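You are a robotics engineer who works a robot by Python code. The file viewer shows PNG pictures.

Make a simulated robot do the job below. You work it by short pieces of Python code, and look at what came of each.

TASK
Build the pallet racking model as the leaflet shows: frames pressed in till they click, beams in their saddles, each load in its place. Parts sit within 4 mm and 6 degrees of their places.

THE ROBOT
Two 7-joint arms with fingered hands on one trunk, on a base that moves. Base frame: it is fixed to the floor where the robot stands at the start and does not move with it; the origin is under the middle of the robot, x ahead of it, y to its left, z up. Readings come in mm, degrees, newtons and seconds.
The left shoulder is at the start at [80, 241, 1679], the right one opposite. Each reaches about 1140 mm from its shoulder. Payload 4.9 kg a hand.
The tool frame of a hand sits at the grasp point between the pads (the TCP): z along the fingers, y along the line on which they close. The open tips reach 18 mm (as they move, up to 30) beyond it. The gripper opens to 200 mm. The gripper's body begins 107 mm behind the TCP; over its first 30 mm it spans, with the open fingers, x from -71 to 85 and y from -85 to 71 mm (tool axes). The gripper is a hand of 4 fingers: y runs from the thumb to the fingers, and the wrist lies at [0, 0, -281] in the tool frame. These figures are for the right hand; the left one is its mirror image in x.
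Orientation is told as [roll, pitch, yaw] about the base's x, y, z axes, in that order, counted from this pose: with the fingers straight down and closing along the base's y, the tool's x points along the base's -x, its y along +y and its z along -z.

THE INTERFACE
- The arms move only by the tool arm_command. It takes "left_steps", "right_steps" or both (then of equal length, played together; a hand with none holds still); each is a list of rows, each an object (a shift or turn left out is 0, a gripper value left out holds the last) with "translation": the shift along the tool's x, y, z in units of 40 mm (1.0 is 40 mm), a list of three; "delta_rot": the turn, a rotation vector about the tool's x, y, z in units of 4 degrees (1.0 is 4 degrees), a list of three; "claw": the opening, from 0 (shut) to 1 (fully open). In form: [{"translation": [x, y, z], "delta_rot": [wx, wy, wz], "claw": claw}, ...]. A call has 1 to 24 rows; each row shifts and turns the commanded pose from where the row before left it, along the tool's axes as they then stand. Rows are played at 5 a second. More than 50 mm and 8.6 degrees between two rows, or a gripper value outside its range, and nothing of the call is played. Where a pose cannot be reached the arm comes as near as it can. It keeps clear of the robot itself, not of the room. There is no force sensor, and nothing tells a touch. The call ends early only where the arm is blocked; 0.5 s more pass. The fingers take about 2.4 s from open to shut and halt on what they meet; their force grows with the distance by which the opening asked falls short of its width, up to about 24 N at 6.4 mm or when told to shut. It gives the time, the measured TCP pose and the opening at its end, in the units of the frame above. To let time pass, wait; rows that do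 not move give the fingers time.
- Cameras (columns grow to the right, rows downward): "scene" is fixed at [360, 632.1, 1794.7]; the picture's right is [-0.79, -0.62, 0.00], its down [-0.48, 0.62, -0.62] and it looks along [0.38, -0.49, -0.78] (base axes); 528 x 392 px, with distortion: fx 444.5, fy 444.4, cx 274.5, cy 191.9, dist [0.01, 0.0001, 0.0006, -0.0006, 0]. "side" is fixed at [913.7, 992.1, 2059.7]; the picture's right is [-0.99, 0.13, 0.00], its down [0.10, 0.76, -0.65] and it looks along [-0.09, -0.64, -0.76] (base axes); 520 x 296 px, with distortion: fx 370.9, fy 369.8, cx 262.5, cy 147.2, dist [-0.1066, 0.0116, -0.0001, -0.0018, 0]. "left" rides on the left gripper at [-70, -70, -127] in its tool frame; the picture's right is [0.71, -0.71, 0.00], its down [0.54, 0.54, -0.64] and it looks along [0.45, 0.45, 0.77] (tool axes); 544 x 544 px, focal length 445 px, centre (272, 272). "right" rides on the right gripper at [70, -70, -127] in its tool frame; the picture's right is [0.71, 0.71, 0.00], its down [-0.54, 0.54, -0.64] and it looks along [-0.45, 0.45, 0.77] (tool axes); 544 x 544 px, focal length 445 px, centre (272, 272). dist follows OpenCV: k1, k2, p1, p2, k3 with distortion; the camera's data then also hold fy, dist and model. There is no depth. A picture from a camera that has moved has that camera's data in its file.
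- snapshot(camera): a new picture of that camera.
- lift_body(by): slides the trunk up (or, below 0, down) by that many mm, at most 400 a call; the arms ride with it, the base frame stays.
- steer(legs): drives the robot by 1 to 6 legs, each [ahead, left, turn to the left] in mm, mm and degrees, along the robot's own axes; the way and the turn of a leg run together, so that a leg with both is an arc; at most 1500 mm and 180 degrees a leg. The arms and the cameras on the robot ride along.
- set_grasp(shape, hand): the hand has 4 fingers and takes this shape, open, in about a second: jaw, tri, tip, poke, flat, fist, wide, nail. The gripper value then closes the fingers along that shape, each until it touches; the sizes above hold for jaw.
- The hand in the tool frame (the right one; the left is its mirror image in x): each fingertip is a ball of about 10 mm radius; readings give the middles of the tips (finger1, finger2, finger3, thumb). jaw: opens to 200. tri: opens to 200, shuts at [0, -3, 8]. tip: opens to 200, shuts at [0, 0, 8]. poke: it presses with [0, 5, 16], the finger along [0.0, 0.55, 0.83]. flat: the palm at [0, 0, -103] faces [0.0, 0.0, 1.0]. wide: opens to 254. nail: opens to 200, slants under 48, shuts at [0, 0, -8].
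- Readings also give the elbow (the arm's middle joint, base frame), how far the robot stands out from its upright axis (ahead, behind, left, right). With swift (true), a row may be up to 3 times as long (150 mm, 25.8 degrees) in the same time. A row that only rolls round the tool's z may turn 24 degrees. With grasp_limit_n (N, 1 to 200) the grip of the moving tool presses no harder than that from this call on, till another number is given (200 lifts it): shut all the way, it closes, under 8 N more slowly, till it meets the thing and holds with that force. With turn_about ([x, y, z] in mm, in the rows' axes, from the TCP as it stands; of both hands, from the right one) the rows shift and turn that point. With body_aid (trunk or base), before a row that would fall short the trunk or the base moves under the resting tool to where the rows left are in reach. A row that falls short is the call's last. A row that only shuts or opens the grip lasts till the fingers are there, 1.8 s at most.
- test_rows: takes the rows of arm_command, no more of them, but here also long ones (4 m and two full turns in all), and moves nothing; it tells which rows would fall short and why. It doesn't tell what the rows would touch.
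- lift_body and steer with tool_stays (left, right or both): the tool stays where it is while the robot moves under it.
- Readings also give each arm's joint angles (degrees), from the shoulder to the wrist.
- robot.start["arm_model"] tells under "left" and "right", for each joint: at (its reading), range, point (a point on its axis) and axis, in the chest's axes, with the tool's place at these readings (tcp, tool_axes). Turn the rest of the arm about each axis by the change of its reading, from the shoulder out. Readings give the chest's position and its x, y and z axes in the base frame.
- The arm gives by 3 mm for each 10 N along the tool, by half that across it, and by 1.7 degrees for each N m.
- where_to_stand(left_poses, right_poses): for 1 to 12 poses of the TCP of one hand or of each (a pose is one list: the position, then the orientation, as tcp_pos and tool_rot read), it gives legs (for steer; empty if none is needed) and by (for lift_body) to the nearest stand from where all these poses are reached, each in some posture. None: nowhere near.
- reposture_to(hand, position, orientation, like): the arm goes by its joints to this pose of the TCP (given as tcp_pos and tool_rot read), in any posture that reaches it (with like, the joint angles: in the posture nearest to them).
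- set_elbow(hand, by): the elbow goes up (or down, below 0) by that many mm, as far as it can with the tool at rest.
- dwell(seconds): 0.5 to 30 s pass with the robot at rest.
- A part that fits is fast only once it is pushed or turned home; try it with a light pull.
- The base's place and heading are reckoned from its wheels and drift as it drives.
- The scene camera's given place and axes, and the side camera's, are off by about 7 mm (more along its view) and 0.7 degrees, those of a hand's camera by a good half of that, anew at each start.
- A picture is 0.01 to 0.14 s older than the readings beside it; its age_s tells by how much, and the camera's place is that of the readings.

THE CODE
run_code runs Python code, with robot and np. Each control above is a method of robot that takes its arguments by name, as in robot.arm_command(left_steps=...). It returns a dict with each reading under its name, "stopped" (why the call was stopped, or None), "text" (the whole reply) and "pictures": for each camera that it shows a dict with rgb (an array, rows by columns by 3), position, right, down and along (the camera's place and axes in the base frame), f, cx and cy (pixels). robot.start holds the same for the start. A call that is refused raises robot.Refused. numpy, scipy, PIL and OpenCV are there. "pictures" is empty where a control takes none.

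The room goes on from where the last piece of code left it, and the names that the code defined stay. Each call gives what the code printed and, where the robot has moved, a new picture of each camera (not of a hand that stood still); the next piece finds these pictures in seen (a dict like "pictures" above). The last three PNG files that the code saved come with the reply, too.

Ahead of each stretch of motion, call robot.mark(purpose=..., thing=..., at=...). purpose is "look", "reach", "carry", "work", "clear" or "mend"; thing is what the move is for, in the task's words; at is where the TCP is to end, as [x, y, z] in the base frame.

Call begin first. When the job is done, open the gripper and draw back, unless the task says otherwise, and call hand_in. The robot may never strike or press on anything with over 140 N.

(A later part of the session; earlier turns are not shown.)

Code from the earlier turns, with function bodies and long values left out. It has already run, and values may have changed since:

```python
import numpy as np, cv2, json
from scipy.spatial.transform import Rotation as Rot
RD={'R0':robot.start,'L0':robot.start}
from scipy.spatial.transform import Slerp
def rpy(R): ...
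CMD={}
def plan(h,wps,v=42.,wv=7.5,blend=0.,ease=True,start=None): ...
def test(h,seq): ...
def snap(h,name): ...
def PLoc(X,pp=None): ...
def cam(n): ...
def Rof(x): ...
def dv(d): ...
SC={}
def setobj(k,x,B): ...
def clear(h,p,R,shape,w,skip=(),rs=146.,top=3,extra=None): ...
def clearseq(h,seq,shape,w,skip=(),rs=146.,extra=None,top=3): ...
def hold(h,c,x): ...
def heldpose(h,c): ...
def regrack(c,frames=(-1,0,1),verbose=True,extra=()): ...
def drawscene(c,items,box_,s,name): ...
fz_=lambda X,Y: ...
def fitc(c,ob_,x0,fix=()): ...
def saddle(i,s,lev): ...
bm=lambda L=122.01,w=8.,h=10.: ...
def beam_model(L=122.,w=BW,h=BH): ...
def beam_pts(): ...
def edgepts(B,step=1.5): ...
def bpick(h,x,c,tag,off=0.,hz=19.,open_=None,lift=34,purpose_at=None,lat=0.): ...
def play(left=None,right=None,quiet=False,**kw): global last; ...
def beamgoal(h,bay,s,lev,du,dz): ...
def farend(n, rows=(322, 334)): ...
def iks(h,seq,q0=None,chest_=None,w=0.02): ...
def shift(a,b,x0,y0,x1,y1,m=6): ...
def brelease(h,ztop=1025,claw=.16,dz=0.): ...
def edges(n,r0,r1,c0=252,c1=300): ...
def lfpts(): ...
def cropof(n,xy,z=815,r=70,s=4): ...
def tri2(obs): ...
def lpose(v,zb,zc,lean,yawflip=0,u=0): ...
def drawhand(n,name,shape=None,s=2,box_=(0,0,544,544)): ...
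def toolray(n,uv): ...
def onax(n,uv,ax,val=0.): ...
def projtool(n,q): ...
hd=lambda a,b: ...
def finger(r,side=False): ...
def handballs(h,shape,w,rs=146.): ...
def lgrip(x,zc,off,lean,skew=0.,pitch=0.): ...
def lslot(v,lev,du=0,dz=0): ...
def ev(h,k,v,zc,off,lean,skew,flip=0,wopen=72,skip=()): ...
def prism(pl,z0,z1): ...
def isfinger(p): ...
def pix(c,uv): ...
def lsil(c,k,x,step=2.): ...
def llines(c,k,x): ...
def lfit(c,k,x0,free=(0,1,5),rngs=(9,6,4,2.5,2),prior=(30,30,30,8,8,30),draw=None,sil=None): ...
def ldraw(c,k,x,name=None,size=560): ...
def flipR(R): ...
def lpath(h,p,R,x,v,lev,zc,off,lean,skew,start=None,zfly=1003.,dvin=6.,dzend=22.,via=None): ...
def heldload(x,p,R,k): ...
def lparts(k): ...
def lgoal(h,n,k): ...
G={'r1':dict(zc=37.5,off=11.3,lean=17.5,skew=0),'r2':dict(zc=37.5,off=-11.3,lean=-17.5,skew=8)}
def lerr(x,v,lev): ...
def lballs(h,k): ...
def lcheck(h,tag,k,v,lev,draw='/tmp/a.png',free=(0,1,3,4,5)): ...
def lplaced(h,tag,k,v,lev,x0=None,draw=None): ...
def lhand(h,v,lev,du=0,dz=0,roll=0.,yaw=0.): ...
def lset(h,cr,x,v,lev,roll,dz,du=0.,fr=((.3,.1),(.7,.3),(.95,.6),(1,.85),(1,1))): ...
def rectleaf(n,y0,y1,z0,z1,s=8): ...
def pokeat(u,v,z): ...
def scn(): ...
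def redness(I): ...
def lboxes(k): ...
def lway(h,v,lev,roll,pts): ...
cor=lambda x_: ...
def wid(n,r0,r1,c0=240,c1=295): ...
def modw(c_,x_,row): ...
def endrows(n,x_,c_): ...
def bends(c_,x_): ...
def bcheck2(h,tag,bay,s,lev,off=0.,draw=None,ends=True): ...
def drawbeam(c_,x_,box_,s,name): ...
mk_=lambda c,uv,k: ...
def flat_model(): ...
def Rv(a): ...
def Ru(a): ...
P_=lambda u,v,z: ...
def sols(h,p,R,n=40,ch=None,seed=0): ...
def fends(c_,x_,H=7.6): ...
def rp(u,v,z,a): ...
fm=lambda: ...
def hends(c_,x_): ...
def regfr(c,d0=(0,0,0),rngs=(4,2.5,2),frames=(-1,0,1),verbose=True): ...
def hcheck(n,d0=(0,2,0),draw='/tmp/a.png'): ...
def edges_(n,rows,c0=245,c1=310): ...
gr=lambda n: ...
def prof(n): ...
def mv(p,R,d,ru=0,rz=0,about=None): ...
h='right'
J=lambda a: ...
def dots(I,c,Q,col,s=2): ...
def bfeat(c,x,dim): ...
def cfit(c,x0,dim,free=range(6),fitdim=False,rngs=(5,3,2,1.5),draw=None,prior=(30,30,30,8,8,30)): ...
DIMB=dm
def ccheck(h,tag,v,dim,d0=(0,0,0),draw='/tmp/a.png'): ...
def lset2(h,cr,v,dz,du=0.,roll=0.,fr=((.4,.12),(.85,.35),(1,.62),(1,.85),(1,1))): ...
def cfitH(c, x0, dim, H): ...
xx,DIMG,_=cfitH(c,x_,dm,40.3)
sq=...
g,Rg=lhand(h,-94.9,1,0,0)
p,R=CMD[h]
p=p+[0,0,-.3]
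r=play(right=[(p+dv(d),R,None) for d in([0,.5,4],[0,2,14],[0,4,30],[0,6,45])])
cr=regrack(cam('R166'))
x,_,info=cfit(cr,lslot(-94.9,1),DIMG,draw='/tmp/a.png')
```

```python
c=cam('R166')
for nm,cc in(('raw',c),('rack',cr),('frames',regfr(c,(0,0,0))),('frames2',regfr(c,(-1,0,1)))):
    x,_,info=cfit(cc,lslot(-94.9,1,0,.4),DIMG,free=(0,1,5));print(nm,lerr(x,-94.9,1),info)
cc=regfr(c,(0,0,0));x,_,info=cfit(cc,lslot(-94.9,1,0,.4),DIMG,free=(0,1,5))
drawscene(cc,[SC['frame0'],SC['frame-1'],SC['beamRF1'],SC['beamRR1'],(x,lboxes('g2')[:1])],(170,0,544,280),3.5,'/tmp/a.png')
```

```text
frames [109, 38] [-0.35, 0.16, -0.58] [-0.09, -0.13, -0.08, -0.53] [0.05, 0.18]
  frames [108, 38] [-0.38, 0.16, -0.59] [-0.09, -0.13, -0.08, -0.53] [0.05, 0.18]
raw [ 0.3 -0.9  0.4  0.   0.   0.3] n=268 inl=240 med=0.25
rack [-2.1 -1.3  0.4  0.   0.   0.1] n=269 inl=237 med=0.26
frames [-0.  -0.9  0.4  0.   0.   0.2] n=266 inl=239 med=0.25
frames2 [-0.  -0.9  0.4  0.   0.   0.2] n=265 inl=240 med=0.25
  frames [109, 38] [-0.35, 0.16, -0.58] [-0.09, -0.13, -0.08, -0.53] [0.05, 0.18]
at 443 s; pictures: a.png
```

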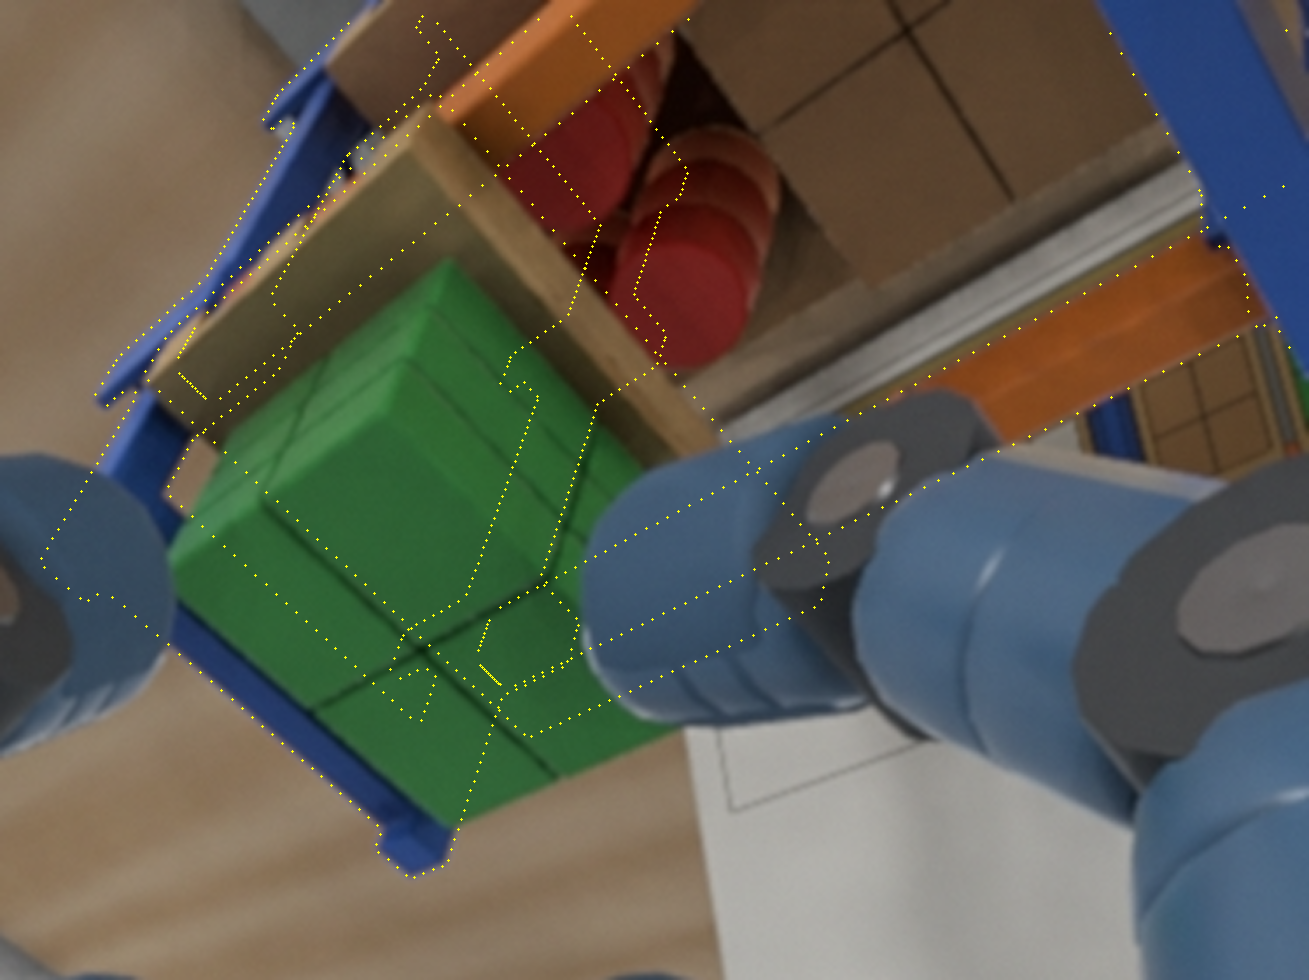

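```python
setobj('gR1',x,lboxes('g2'))
robot.mark(purpose='reach',thing='white load and green load',at=[783.,-458.,843.])
r=robot.lift_body(by=120);last=r;print(r['stopped'],r['right_tcp_pos'],r['left_tcp_pos'],r['chest position'],r['right_joint angles'],r['left_joint angles'])
for hh in('left','right'): CMD[hh][0]=CMD[hh][0]+[0,0,120]
chest=np.array(r['chest position'],float)
print(clear('right',*CMD['right'],'tip',200),clear('left',*CMD['left'],'tip',200))
for k in('w2','g1'): setobj(k,SC[k][0],lboxes(k))
G['w2']=dict(zc=30.5,off=0,lean=0);G['g1']=dict(zc=33.5,off=0,lean=8)
for k,hh,v in(('w2','left',-36.8),('g1','right',94.9)):
    p,R=lgrip(SC[k][0],**G[k]);p2,R2=lgrip(lslot(v,1),**G[k])
    if k=='g1': setobj('wR1',lslot(-36.8,1),lboxes('w2'))
    print(k,p.round(),rpy(R).round())
    for rs in(146,124,115): print('  ',rs,clear(hh,p,R,'tip',70,skip=(k,),rs=rs,top=2),clear(hh,p2,R2,'tip',66,rs=rs,top=3))
SC.pop('wR1')
```

```text
None [853.0, -116.0, 1165.4] [697.5, 489.7, 976.8] [306.6, 50.9, 1629.7] [34.0, 78.5, -109.6, 115.2, 66.3, -100.3, 77.4] [74.3, -12.7, -35.0, 116.5, -7.3, -105.7, 3.0]
[(111.8, 'bL1', 'f[1, 0]2'), (129.5, 'frame0', 'f[1, 0]2'), (137.6, 'frame1', 'f[1, 0]2')] [(162.4, 'table', 'f[0, -1]2'), (165.1, 'w2', 'f[-1, 0]2'), (221.5, 'plate', 'f[-1, 0]2')]
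w2 [716. 317. 840.] [  0.   0. -46.]
   146 [(22.6, 'table', 'f[0, 1]2'), (61.5, 'plate', 'f[-1, 0]2')] [(18.0, 'frame1', 'f[1, 0]2'), (23.0, 'frame0', 'f[0, 1]2'), (23.3, 'beamRR1', 'f[0, 1]2')]
   124 [(22.6, 'table', 'f[0, 1]2'), (68.2, 'plate', 'f[-1, 0]2')] [(13.8, 'bL1', 'f[1, 0]2'), (14.6, 'frame-1', 'f[-1, 0]2'), (23.0, 'frame0', 'f[0, 1]2')]
   115 [(22.6, 'table', 'f[0, 1]2'), (73.4, 'plate', 'f[-1, 0]2')] [(4.9, 'bL1', 'f[1, 0]2'), (5.2, 'frame-1', 'f[-1, 0]2'), (16.6, 'gR1', 'f[-1, 0]1')]
g1 [ 782. -458.  843.] [ -0.  -8. -11.]
   146 [(25.6, 'table', 'f[0, 1]2'), (112.3, 'wall', 'f[0, -1]0')] [(22.9, 'frame1', 'f[0, 1]2'), (26.2, 'beamLR1', 'f[0, 1]2'), (26.4, 'beamLF1', 'f[0, -1]2')]
   124 [(25.6, 'table', 'f[0, 1]2'), (112.3, 'wall', 'f[0, -1]0')] [(11.2, 'wR1', 'f[-1, 0]2'), (22.9, 'frame1', 'f[0, 1]2'), (25.1, 'frame0', 'f[-1, 0]2')]
   115 [(25.6, 'table', 'f[0, 1]2'), (112.3, 'wall', 'f[0, -1]0')] [(5.6, 'wR1', 'f[-1, 0]2'), (15.6, 'frame0', 'f[-1, 0]2'), (22.9, 'frame1', 'f[0, 1]2')]
at 445 s; pictures: scene, right, left, side
```

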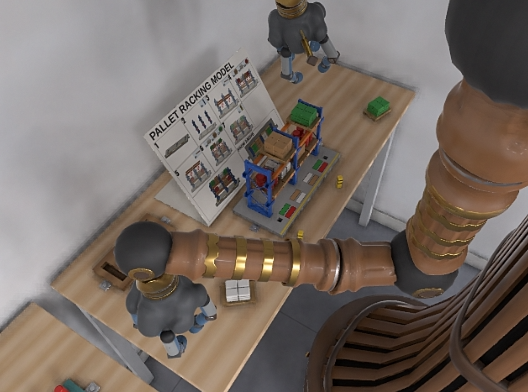

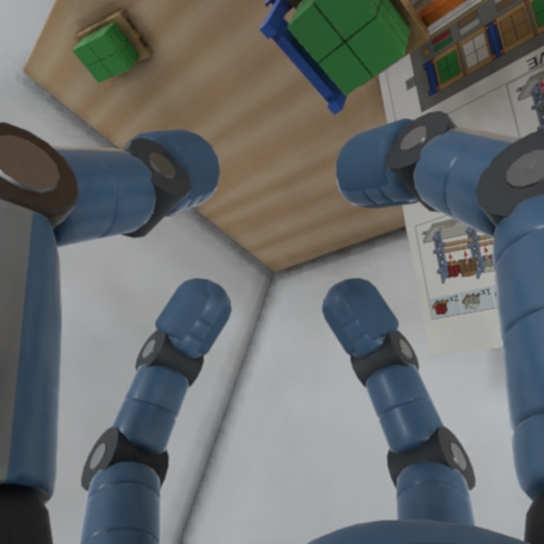

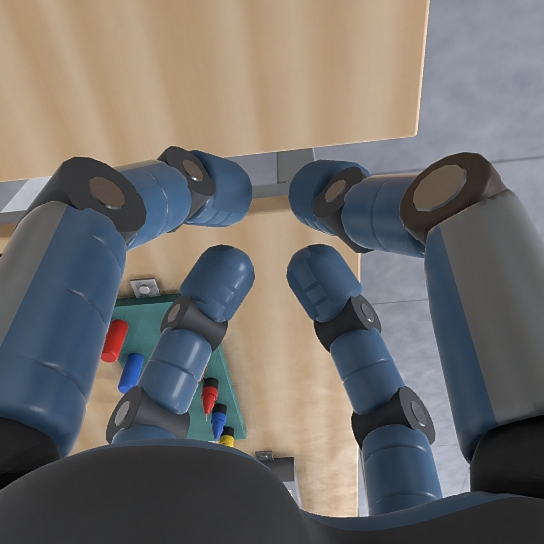

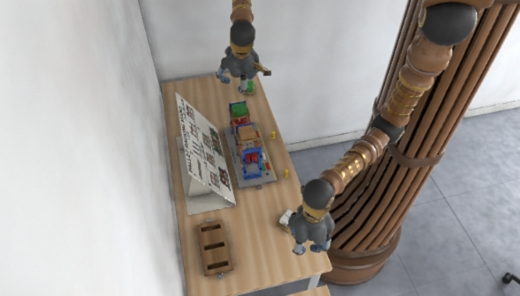

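```python
pl,Rl=lgrip(SC['w2'][0],**G['w2']);pr_,Rr=lgrip(SC['g1'][0],**G['g1'])
R0=CMD['right'][1];sl=Slerp([0,1],Rot.from_matrix([R0,Rr]));prer=pr_-Rr[:,2]*36
sqr=plan('right',[(P_(-10,-225,270),sl(.4).as_matrix(),.36),(P_(-65,-345,160),sl(.8).as_matrix()),(prer-Rr[:,2]*28,Rr),(prer,Rr)],v=[42,42,38,15],blend=.9)
prel=pl+[0,0,36];sql=plan('left',[(prel+[0,25,50],Rl,.36),(prel,Rl)],v=[17,13],blend=1.2)
n=max(len(sqr),len(sql));print(len(sqr),len(sql))
sql+=[(sql[-1][0],sql[-1][1],None)]*(n-len(sql));sqr+=[(sqr[-1][0],sqr[-1][1],None)]*(n-len(sqr))
ws=[max(72,200-17*i) for i in range(n)]
print(clearseq('right',sqr,'tip',ws,top=3),clearseq('left',sql,'tip',ws,top=3))
t1=test('right',sqr+[(pr_,Rr,None)]);t2=test('left',sql+[(pl,Rl,None)]);print(t1[:100],t2[:100])
if t1.startswith('every') and t2.startswith('every'):
    for hh in('left','right'): print(robot.set_grasp(shape='tip',hand=hh)['stopped'])
    r=play(left=sql,right=sqr);snap('left','L167');snap('right','R167')
    xw,info=lfit('L167','w2',SC['w2'][0],draw='/tmp/a.png');print(xw.round(1),info)
    xg,info=lfit('R167','g1',SC['g1'][0],draw='/tmp/b.png');print(xg.round(1),info,r['stands out'])
```

```text
14 15
[(25.8, 'g1', 'f[0, -1]2', 13), (61.2, 'table', 'f[0, 1]2', 13), (67.1, 'frame-1', 'f[1, 0]2', 4)] [(26.0, 'w2', 'f[0, 1]2', 14), (58.6, 'table', 'f[0, 1]2', 14), (88.3, 'plate', 'f[-1, 0]2', 14)]
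every row is in reach
right fingertips at the last pose, as now bent (base frame): [[743.0, -451.0,  every row is in reach
left fingertips at the last pose, as now bent (base frame): [[732.0, 299.0, 82
None
None
 t=451.1 l cmd [715.9, 317.0, 876.2] err [-0.1, -0.8, -3.1] [-0.0, -0.1, 0.5] w 72.3 el [344, 131, 1209] q [68, -25, -41, 107, -16, -88, 16]
 t=451.1 r cmd [776.6, -456.8, 878.8] err [-0.7, -1.7, -1.7] [0.0, 0.0, 0.1] w 73.2 el [451, -585, 1426] q [84, 67, -134, 94, 48, -47, -42]
[716.  316.1 799.7   0.    0.   44.5] n=[95, 106] inl=159 med=0.30
[ 782.2 -458.3  799.7    0.     0.    78.5] n=[165, 111] inl=221 med=0.33 [633.0, 300.0, 386.0, 721.0]
at 451 s; pictures: scene, right, left, side, a.png, b.png
```

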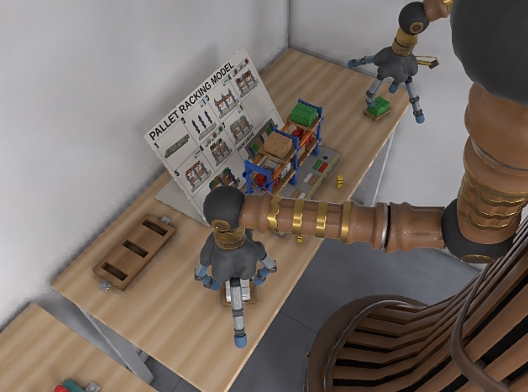

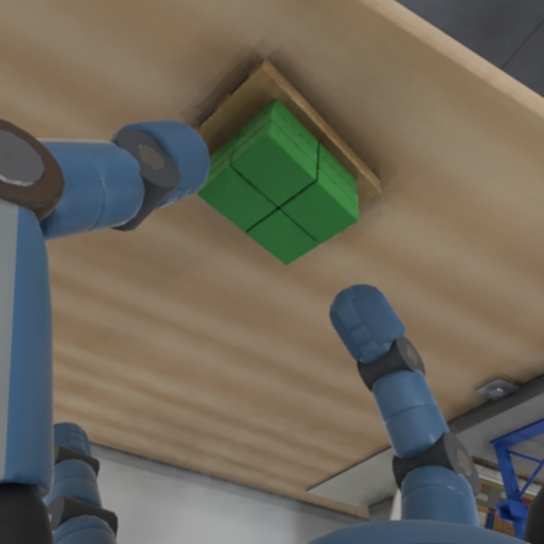

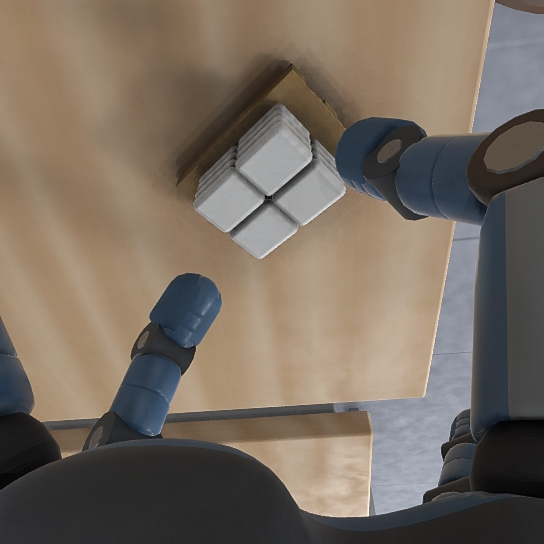

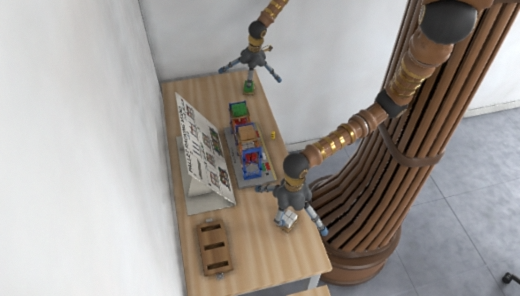

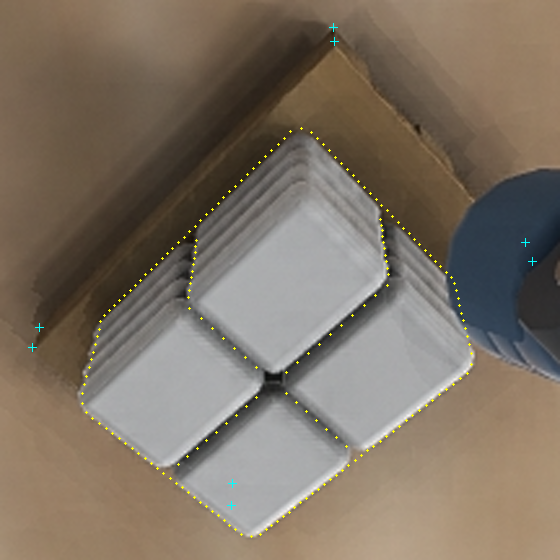

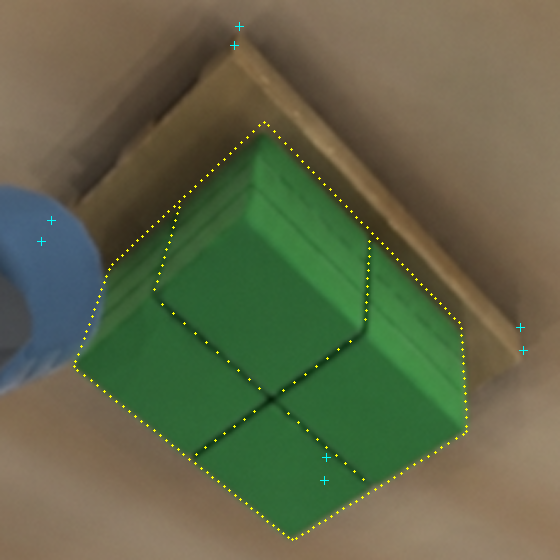

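```python
setobj('w2',xw,lboxes('w2'));xg,_,info=cfit(cam('R167'),xg,DIMG,free=(0,1,5));print(xg.round(1),info);setobj('g1',xg,lboxes('g1'))
pl,Rl=lgoal('left','L167','w2');p2,R2=lgrip(lslot(-36.8,1),**G['w2']);sl=Slerp([0,1],Rot.from_matrix([Rl,R2]))
wps=[(pl,Rl),(pl+[0,0,40],Rl),(P_(-70,290,180),sl(.3).as_matrix()),(P_(-30,200,248),sl(.7).as_matrix()),(P_(0,0,248),R2),(p2+[0,0,45],R2),(p2,R2)]
print(test('left',[(p,R,None) for p,R in wps]))
```

```text
[ 782.2 -458.3  799.7    0.     0.    78.5] n=311 inl=229 med=0.49
every row is in reach
left fingertips at the last pose, as now bent (base frame): [[866.0, -215.0, 1008.0], [893.0, -64.0, 987.0], [831.0, 75.0, 1008.0], [803.0, -75.0, 987.0]]
at 451 s; pictures: scene, side
```

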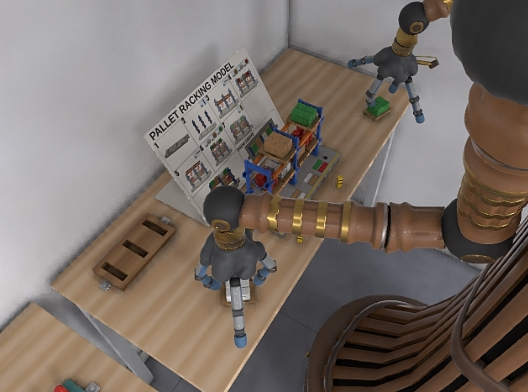

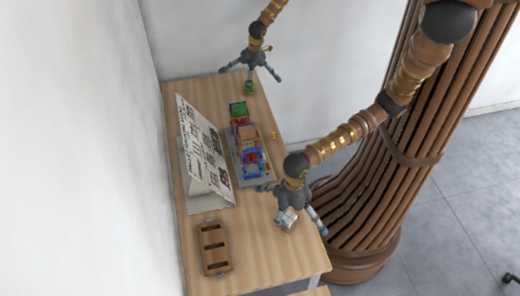

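```python
def lgoal2(h,n,k):
    c_=cam(n);p,R=lgrip(SC[k][0],**G[k]);e=c_['tp']-RD[n]['cmd'][0];return p-e,R
pl,Rl=lgoal2('left','L167','w2');pr_,Rr=lgoal2('right','R167','g1');print(pl,pr_)
fr=((.15,.34),(.45,None),(.75,None),(.93,None),(1,None),(1,None))
sl_=[(CMD['left'][0]+(pl-CMD['left'][0])*f_,Rl,c_) for f_,c_ in fr];sr_=[(CMD['right'][0]+(pr_-CMD['right'][0])*f_,Rr,c_) for f_,c_ in fr]
r=play(left=sl_,right=sr_);snap('left','L168');snap('right','R168')
cl_=cam('L168');xw,info=lfit(cl_,'w2',SC['w2'][0],rngs=(5,3,2),draw='/tmp/a.png');print(xw.round(1),info,(Rof(xw).T@(cl_['tp']+cl_['tR']@[0,0,8]-xw[:3])).round(1))
c=cam('R168');xg,_,info=cfit(c,SC['g1'][0],DIMG,free=(0,1,5),draw='/tmp/b.png');print(xg.round(1),info,(Rof(xg).T@(c['tp']+c['tR']@[0,0,8]-xg[:3])).round(1),r['stands out'])
```

```text
[716.7302442  316.71776451 843.57737647] [ 780.40096184 -456.7251133   844.39672057]
 t=452.7 l cmd [716.7, 316.7, 843.6] err [-0.8, -0.7, -4.2] [-0.0, -0.1, 0.4] w 66.5 el [349, 137, 1206] q [69, -24, -41, 102, -16, -83, 17]
 t=452.7 r cmd [780.4, -456.7, 844.4] err [-0.2, -1.8, -0.3] [0.0, -0.0, 0.3] w 67.5 el [445, -566, 1390] q [84, 62, -132, 89, 47, -47, -46]
[716.2 316.2 799.7   0.    0.   44.4] n=[109, 106] inl=167 med=0.28 [-0.   0.2 32.3]
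[ 781.7 -458.2  799.7    0.     0.    78.4] n=329 inl=254 med=0.45 [-0.2 -0.4 35.9] [637.0, 300.0, 385.0, 703.0]
at 453 s; pictures: scene, right, left, side, a.png, b.png
```

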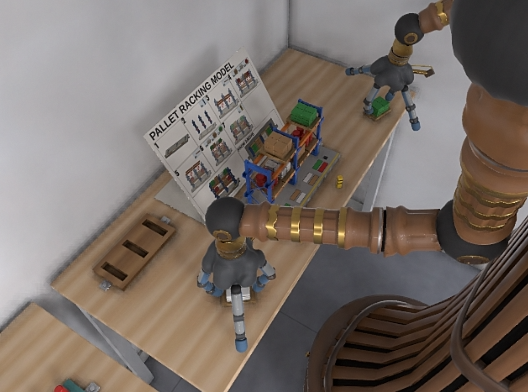

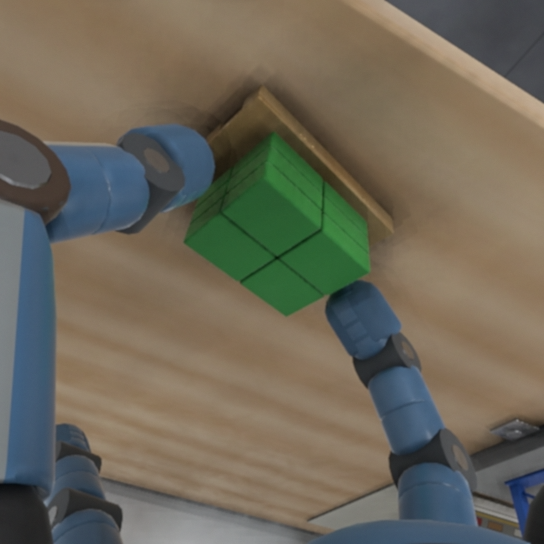

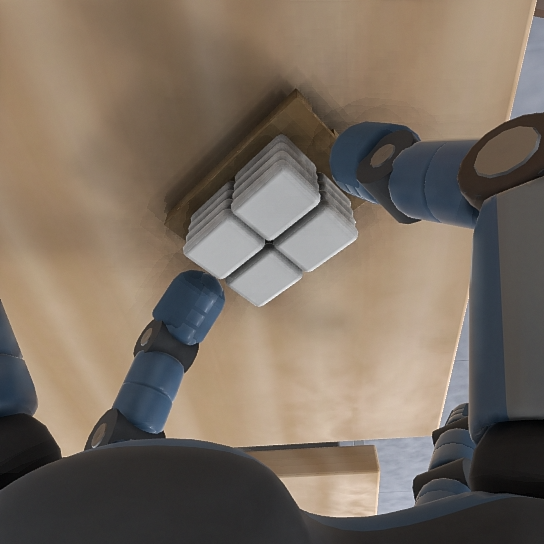

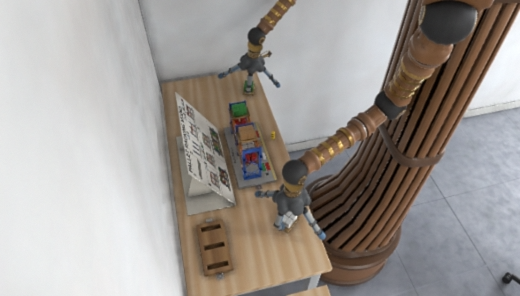

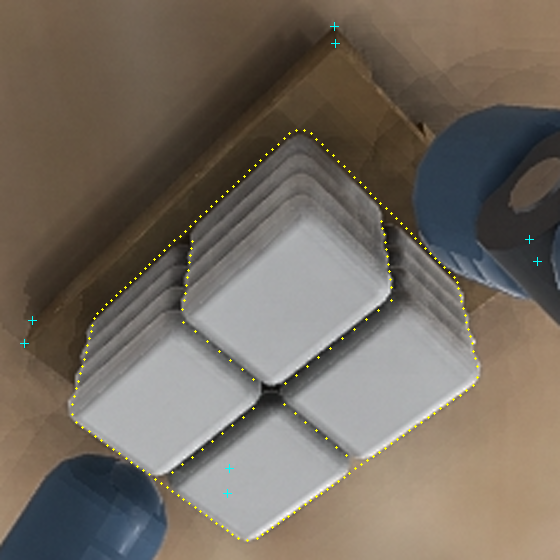

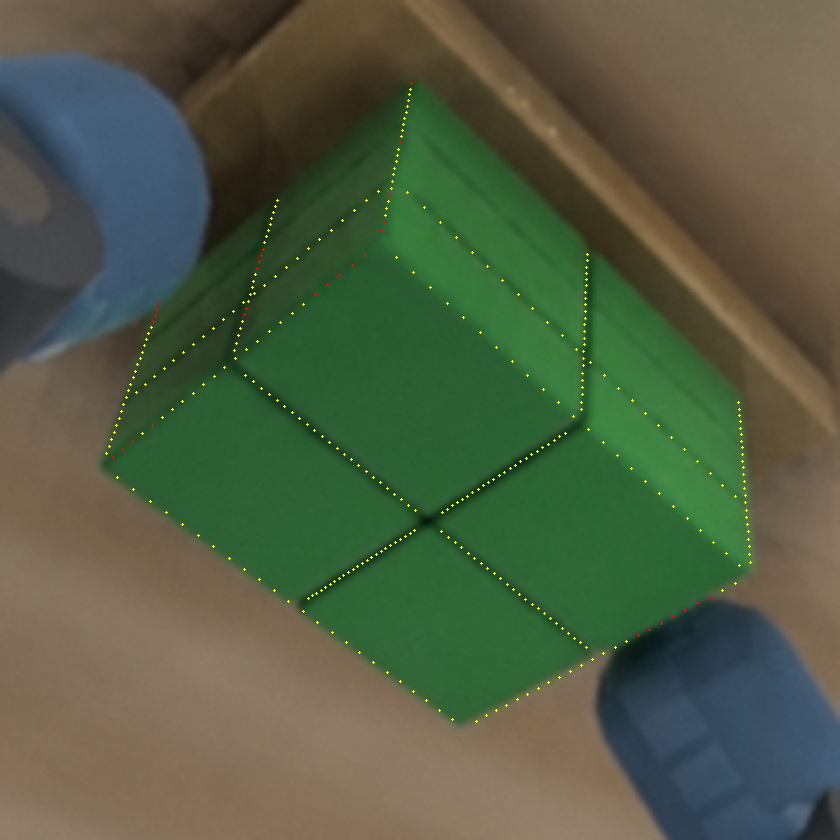

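```python
pl,Rl=CMD['left'];pr_,Rr=CMD['right']
r=play(left=[(pl,Rl,.24),(pl,Rl,None),(pl,Rl,None)],right=[(pr_,Rr,.236),(pr_,Rr,None),(pr_,Rr,None)],grasp_limit_n=4);print(r['left_fingertips'],r['right_fingertips'])
snap('left','L169');snap('right','R169')
cl_=cam('L169');xw,info=lfit(cl_,'w2',xw,rngs=(5,3,2));print(xw.round(1),info);hold('left',cl_,xw)
c=cam('R169');xg,_,info=cfit(c,xg,DIMG,free=(0,1,5));print(xg.round(1),info);hold('right',c,xg)
if 48<r['left_grip_width']<59 and 48<r['right_grip_width']<59:
    robot.mark(purpose='carry',thing='white load',at=lhand('left',-36.8,1)[0].tolist())
    r=play(left=[(pl+[0,0,z],Rl,None) for z in(3,10,22,38)],right=[(pr_+dv([a,a*1.5,z]),Rr,None) for a,z in((0,3),(1,10),(4,20),(9,30))]);print(r['left_fingertips'],r['right_fingertips'],r['stands out'])
    snap('left','L170');snap('right','R170')
    cl_=cam('L170');xa=heldpose('left',cl_);xw,info=lfit(cl_,'w2',xa,free=(0,1,3,4,5),rngs=(5,3,2),draw='/tmp/a.png');print(xa.round(1).tolist(),xw.round(1).tolist(),info)
    c=cam('R170');xa=heldpose('right',c);xg,_,info=cfit(c,xa,DIMG,draw='/tmp/b.png');print(xa.round(1).tolist(),xg.round(1).tolist(),info)
```

```text
t=454.4 l cmd [716.7, 316.7, 843.6] err [-0.9, -0.7, -4.1] [-0.0, -0.1, 0.4] w 53.8 el [349, 137, 1206] q [69, -24, -41, 102, -16, -83, 17]
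 t=454.4 r cmd [780.4, -456.7, 844.4] err [-0.3, -1.6, -0.1] [0.0, -0.0, 0.3] w 51.8 el [445, -566, 1390] q [84, 62, -132, 89, 47, -47, -46]
[[-129.1, -0.2, 0.0], [-1.0, 37.4, 7.9], [136.0, 0.8, -5.1], [-0.5, -35.3, 7.8]] [[128.2, 0.6, -0.1], [-0.4, 37.2, 7.8], [-128.0, 0.4, -0.3], [-0.1, -34.4, 8.5]]
[716.6 317.1 799.7   0.    0.   44.4] n=[96, 86] inl=152 med=0.19
[ 782.1 -457.1  799.7    0.     0.    78.3] n=266 inl=240 med=0.47
 t=455.7 l cmd [716.7, 316.7, 881.6] err [-2.0, -1.0, -3.9] [-0.0, -0.1, 0.4] w 53.8 el [346, 133, 1210] q [68, -25, -41, 108, -16, -88, 16]
 t=455.7 r cmd [787.8, -442.3, 874.4] err [0.1, 0.2, -0.5] [-0.1, 0.0, 0.3] w 51.4 el [448, -572, 1402] q [85, 63, -131, 94, 46, -50, -44]
[[-129.1, -0.2, 0.0], [-1.0, 37.4, 7.9], [136.0, 0.8, -5.1], [-0.5, -35.3, 7.8]] [[127.3, -0.4, 0.0], [-0.4, 37.2, 7.8], [-127.1, 0.2, 0.0], [-0.1, -34.4, 8.5]] [627.0, 300.0, 379.0, 712.0]
[716.1, 317.0, 837.7, -0.0, -0.0, 44.4] [716.3, 316.8, 837.7, -0.5, -0.0, 44.4] n=[96, 86] inl=141 med=0.17
[789.3, -441.4, 829.5, -0.0, 0.1, 78.2] [788.0, -441.9, 831.0, 0.5, 0.0, 77.9] n=270 inl=265 med=0.25
at 456 s; pictures: scene, right, left, side, a.png, b.png
```

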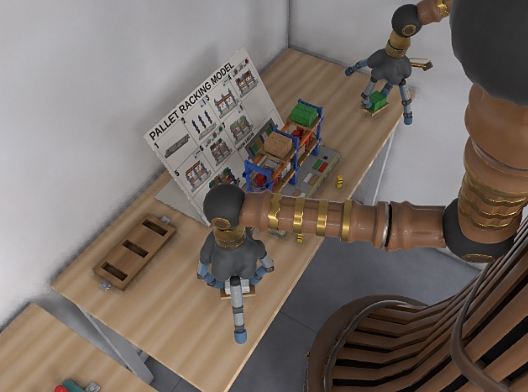

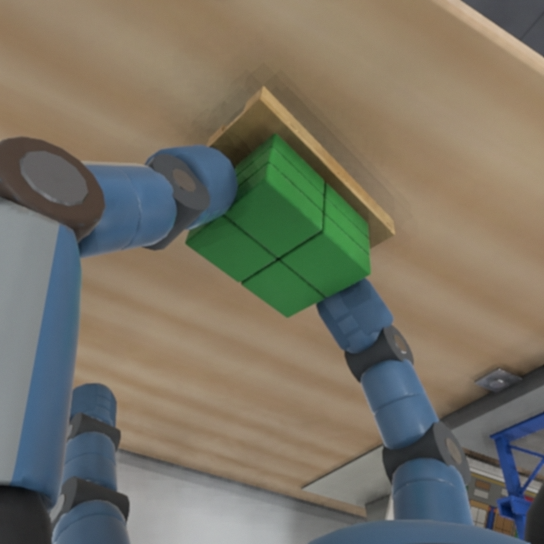

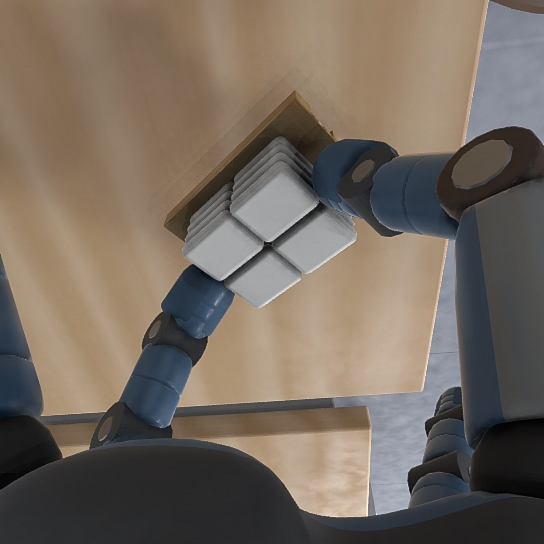

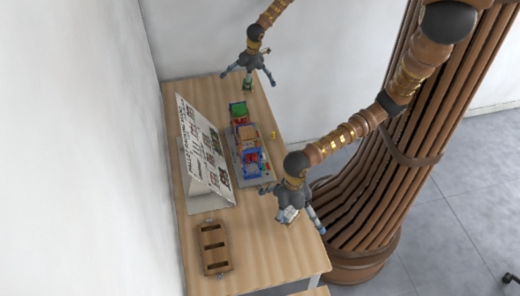

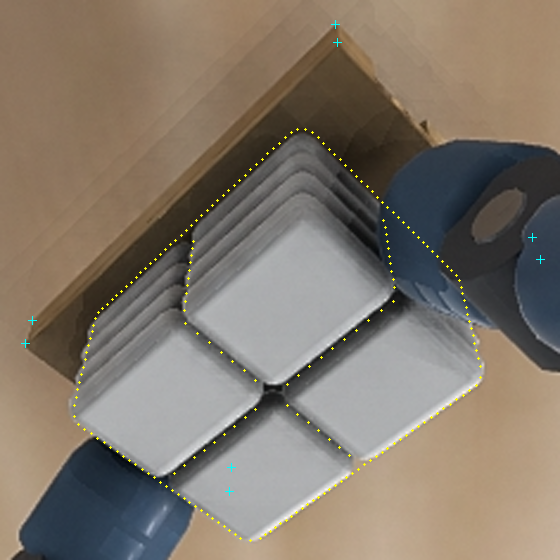

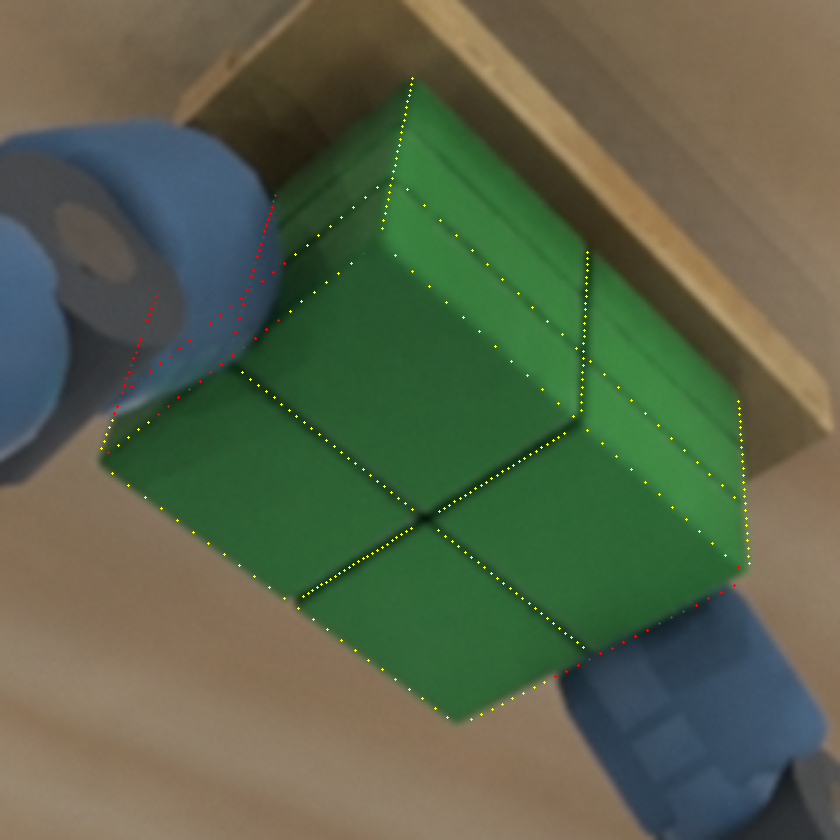

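```python
xx,DIMG1,_=cfitH(cam('R169'),SC['g1'][0],DIMG,40.3);xg,_,info=cfit(cam('R169'),xx,DIMG1,free=(0,1,5));print(DIMG1.round(2),xg.round(1),info);hold('right',cam('R169'),xg)
c=cam('R170');xa=heldpose('right',c);xg,_,info=cfit(c,xa,DIMG1);print(xa.round(1).tolist(),xg.round(1).tolist(),info);hold('right',c,xg)
h='left';hold(h,cl_,xw);SC.pop('w2',None);SC.pop('g1',None)
g,Rg=lhand(h,-36.8,1,0,22);g=g+[0,0,3];R0=CMD[h][1];sl=Slerp([0,1],Rot.from_matrix([R0,Rg]));print(PLoc(g).round(1),rpy(Rg))
wps=[(P_(-70,300,175),sl(.3).as_matrix()),(P_(-30,205,250),sl(.75).as_matrix()),(P_(0,5,250),Rg),(g+dv([0,0,34]),Rg),(g+dv([0,0,18]),Rg),(g,Rg)]
sq=plan(h,wps,v=[34,38,38,22,12,8],wv=7,blend=.7);ex=lballs(h,'w2');print(len(sq),clearseq(h,sq,'tip',54,rs=124,extra=ex,top=6));t_=test(h,sq);print(t_[:120])
print([clear(h,p_,R_,'tip',54,rs=124,extra=ex,top=1)[0][0] for p_,R_,_ in sq])
```

```text
[27.3 21.  40.3 29.4] [ 782.2 -457.1  799.7    0.     0.    78.3] n=271 inl=247 med=0.25
[789.5, -441.4, 829.5, -0.0, 0.1, 78.2] [788.9, -441.3, 830.0, 0.5, -0.4, 78.3] n=270 inl=265 med=0.24
[ -1.  -37.1 209. ] [  0.1198646    0.41301091 -82.86549794]
19 [(5.9, 'frame0', 'held', 17), (10.5, 'gR1', 'held', 16), (17.8, 'frame1', 'f[-1, 0]2', 5), (21.9, 'bL1', 'held', 13), (25.1, 'beamRR1', 'held', 18), (25.2, 'beamRF1', 'held', 18)]
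every row is in reach
left fingertips at the last pose, as now bent (base frame): [[864.0, -198.0, 1018.0], [884.0, -65.
[55.8, 80.6, 58.2, 44.2, 20.8, 26.5, 53.6, 38.2, 30.0, 30.0, 25.0, 25.1, 24.2, 21.9, 20.8, 11.9, 6.0, 5.9, 5.9]
at 456 s; pictures: scene, side
```

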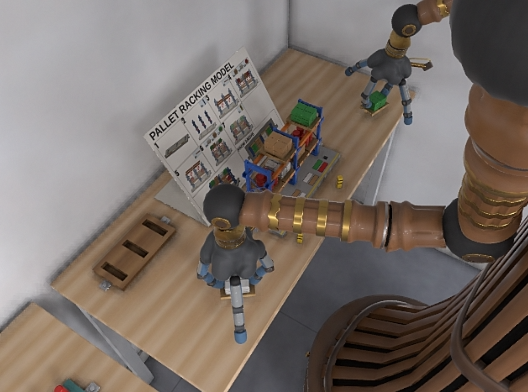

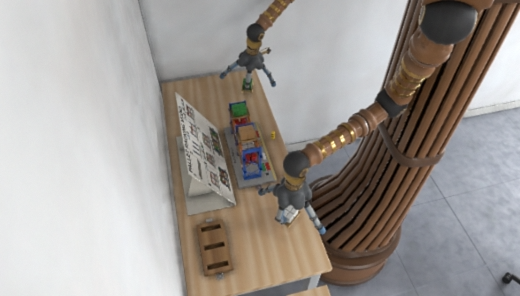

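```python
wps[0]=(P_(-72,322,195),sl(.3).as_matrix());wps[1]=(P_(-30,215,254),sl(.75).as_matrix());wps[2]=(P_(0,5,252),Rg)
sq=plan(h,wps,v=[34,38,38,22,12,8],wv=7,blend=.7);print(len(sq),clearseq(h,sq,'tip',54,rs=138,extra=ex,top=4));t_=test(h,sq);print(t_[:60])
if t_.startswith('every'):
    r=play(left=sq);print(r['left_fingertips'])
    x,cr=lcheck(h,'171','w2',-36.8,1)
    c2=regfr(cam('L171'),(0,0,0));print(lerr(lfit(c2,'w2',heldpose(h,c2),free=(0,1,3,4,5),rngs=(5,3,2))[0],-36.8,1))
```

```text
20 [(5.9, 'frame0', 'held', 18), (10.5, 'gR1', 'held', 17), (22.9, 'bL1', 'held', 14), (25.1, 'beamRR1', 'held', 19)]
every row is in reach
left fingertips at the last pose, as n
 t=460.2 l cmd [846.5, -69.9, 1022.9] err [1.9, -0.7, -4.1] [0.1, 0.1, 0.4] w 53.7 el [433, -21, 1311] q [92, -44, -95, 89, -44, -93, 10]
[[-129.1, -0.2, 0.0], [-1.0, 37.4, 7.9], [136.0, 0.8, -5.1], [-0.5, -35.3, 7.8]]
  rack [213, 71, 62, 147] [0.14, 0.41, -0.05, 0.08, 0.11, -0.1] [0.09, 0.33, 0.35, 0.36]
L171 fit [2.5, -0.3, 20.8, -0.4, -2.1, -0.7] n=[27, 87] inl=101 med=0.17 | by hold [1.2, 0.2, 20.8, 0.2, 0.2, 0.3]
  rs [129.1 136. ] [(26.6, 'frame0', 'f[0, 1]2'), (29.3, 'gR1', 'f[0, -1]2')]
  frames [88, 66, 139] [1.54, -1.07, -1.33] [0.49, 0.29, 0.11, -0.54] [0.32, 0.2, 0.13]
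[ 3.2 -0.2 19.9  0.  -2.  -0.5]
at 460 s; pictures: scene, left, side, a.png
```

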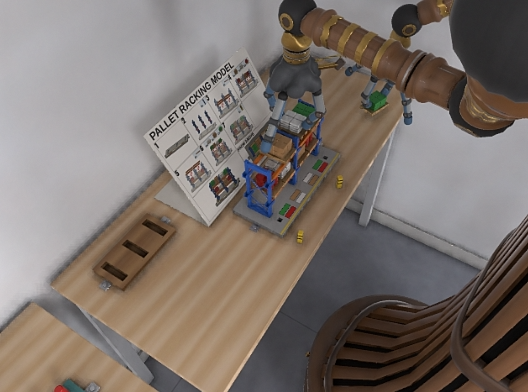

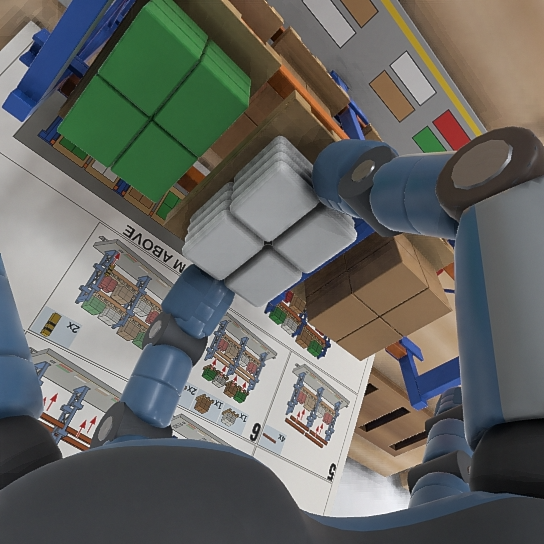

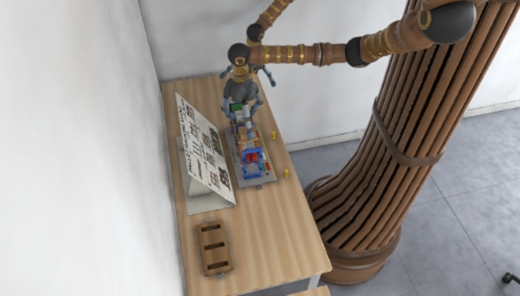

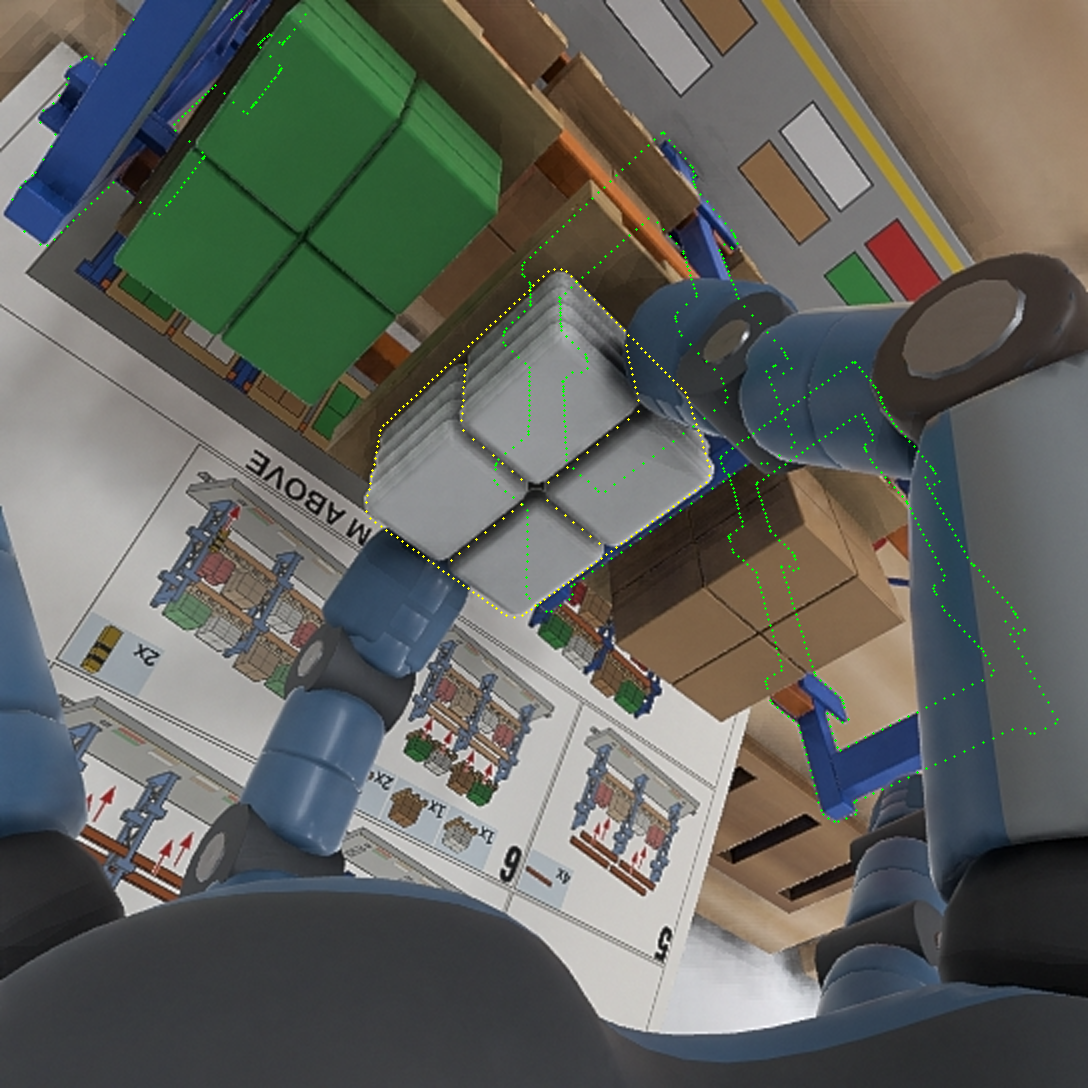

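```python
print([shift(gr('L170'),gr('L171'),*bx) for bx in((255,232,282,256),(235,165,290,215),(205,205,240,250))])
for k,dm,v in(('gR1',DIMG,-94.9),('bL1',DIMB,36.8)):
    x_,_,info=cfit(cr,SC[k][0],dm,free=(0,1,5));print(k,lerr(x_,v,1),info)
r=lset2(h,cr,-36.8,.3,du=.4,fr=((.4,.1),(.85,.3),(1,.52),(1,.72),(1,.87),(1,.96),(1,1)))
x,cr=lcheck(h,'172','w2',-36.8,1,draw=None);print([shift(gr('L170'),gr('L172'),*bx) for bx in((255,232,282,256),(235,165,290,215),(205,205,240,250))])
```

```text
[(-0.09, -0.9, 0.981), (np.int64(5), np.int64(-6), None), (0.44, -1.14, 0.87)]
gR1 [ 0.2 -1.5  0.4  0.   0.   0.8] n=248 inl=207 med=0.26
bL1 [ 0.8  4.9 -0.8  0.   0.7  0.6] n=331 inl=294 med=0.25
 t=461.9 l cmd [845.5, -70.1, 1002.4] err [1.0, -0.7, -4.8] [-0.1, 0.2, 0.1] w 53.7 el [432, -14, 1302] q [92, -43, -94, 87, -43, -91, 10]
  rack [193, 48, 138, 80] [-0.24, 0.8, 0.19, 0.01, -0.03, -0.12] [0.17, 0.3, 0.33, 0.35]
L172 fit [0.7, 0.5, 0.0, 0.9, -0.5, -0.4] n=[12, 87] inl=82 med=0.05 | by hold [0.6, 0.1, 0.0, -0.2, -0.0, -0.3]
  rs [129.1 136. ] [(18.7, 'bL1', 'f[1, 0]1'), (19.8, 'frame-1', 'f[-1, 0]2')]
[(-0.07, -0.9, 0.982), (np.int64(5), np.int64(-6), None), (0.16, -1.39, 0.942)]
at 462 s; pictures: scene, left, side
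```

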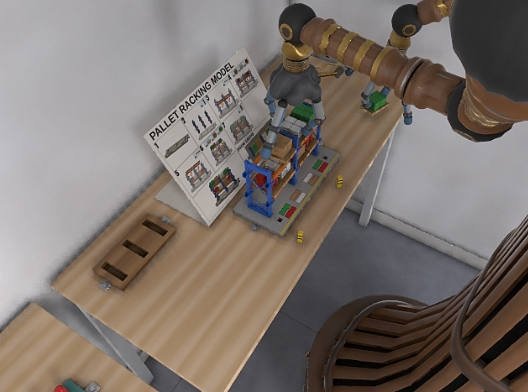

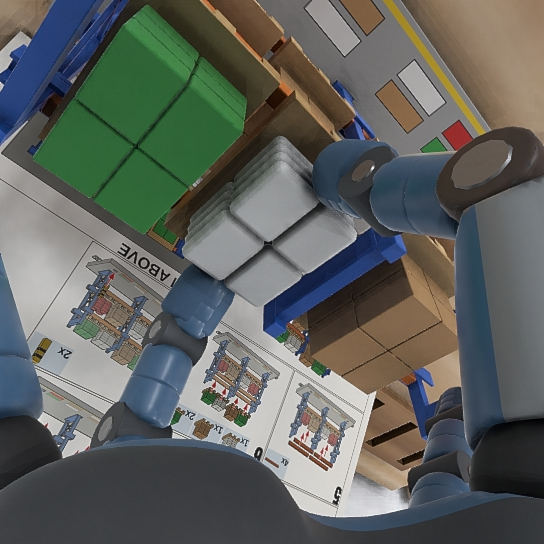

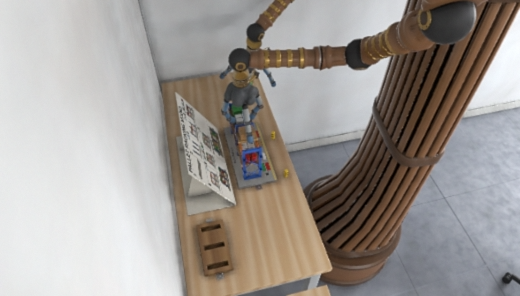

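```python
for n in('L171','L172'):
    cc=regrack(cam(n),verbose=False);c2=regfr(cam(n),(0,0,0),verbose=False)
    for c_ in(cam(n),cc,c2):
        x0=lslot(36.8+3,1,1,.5)
        x_,_,info=cfit(c_,x0,DIMB,free=(0,1,5),rngs=(8,5,3,2,1.5));x2,_,info2=cfit(c_,x_,DIMB,draw='/tmp/a.png');print(n,lerr(x_,36.8,1),info,lerr(x2,36.8,1),info2)
drawscene(cc,[SC['frame0'],SC['frame1'],(lslot(36.8,1,.5,.5),lboxes('b2')[:1]),(lslot(36.8,1,.5,.5),lboxes('b2')[1:])],(250,180,480,440),4,'/tmp/b.png')
```

```text
L171 [0.8 3.1 0.5 0.  0.  0.1] n=309 inl=226 med=0.27 [ 1.4  5.4 -1.8  0.2  0.1  0.4] n=336 inl=322 med=0.25
L171 [0.9 3.7 0.5 0.  0.  0. ] n=310 inl=226 med=0.41 [ 1.5  5.9 -1.8  0.3  0.2  0.3] n=336 inl=323 med=0.25
L171 [1.2 3.3 0.5 0.  0.  0.2] n=292 inl=226 med=0.29 [ 1.8  6.2 -2.1  0.7  0.3  0.5] n=336 inl=322 med=0.25
L172 [0.2 2.9 0.5 0.  0.  0.2] n=287 inl=209 med=0.25 [ 1.2  5.2 -1.5  0.3  0.2  0.4] n=308 inl=294 med=0.23
L172 [0.6 3.9 0.5 0.  0.  0.1] n=289 inl=234 med=0.24 [ 1.5  5.9 -1.3  0.3  0.2  0.3] n=308 inl=294 med=0.23
L172 [0.5 3.6 0.5 0.  0.  0.1] n=288 inl=224 med=0.28 [ 1.4  6.1 -1.4  0.6  0.2  0.3] n=308 inl=293 med=0.23
at 462 s; pictures: a.png, b.png
```

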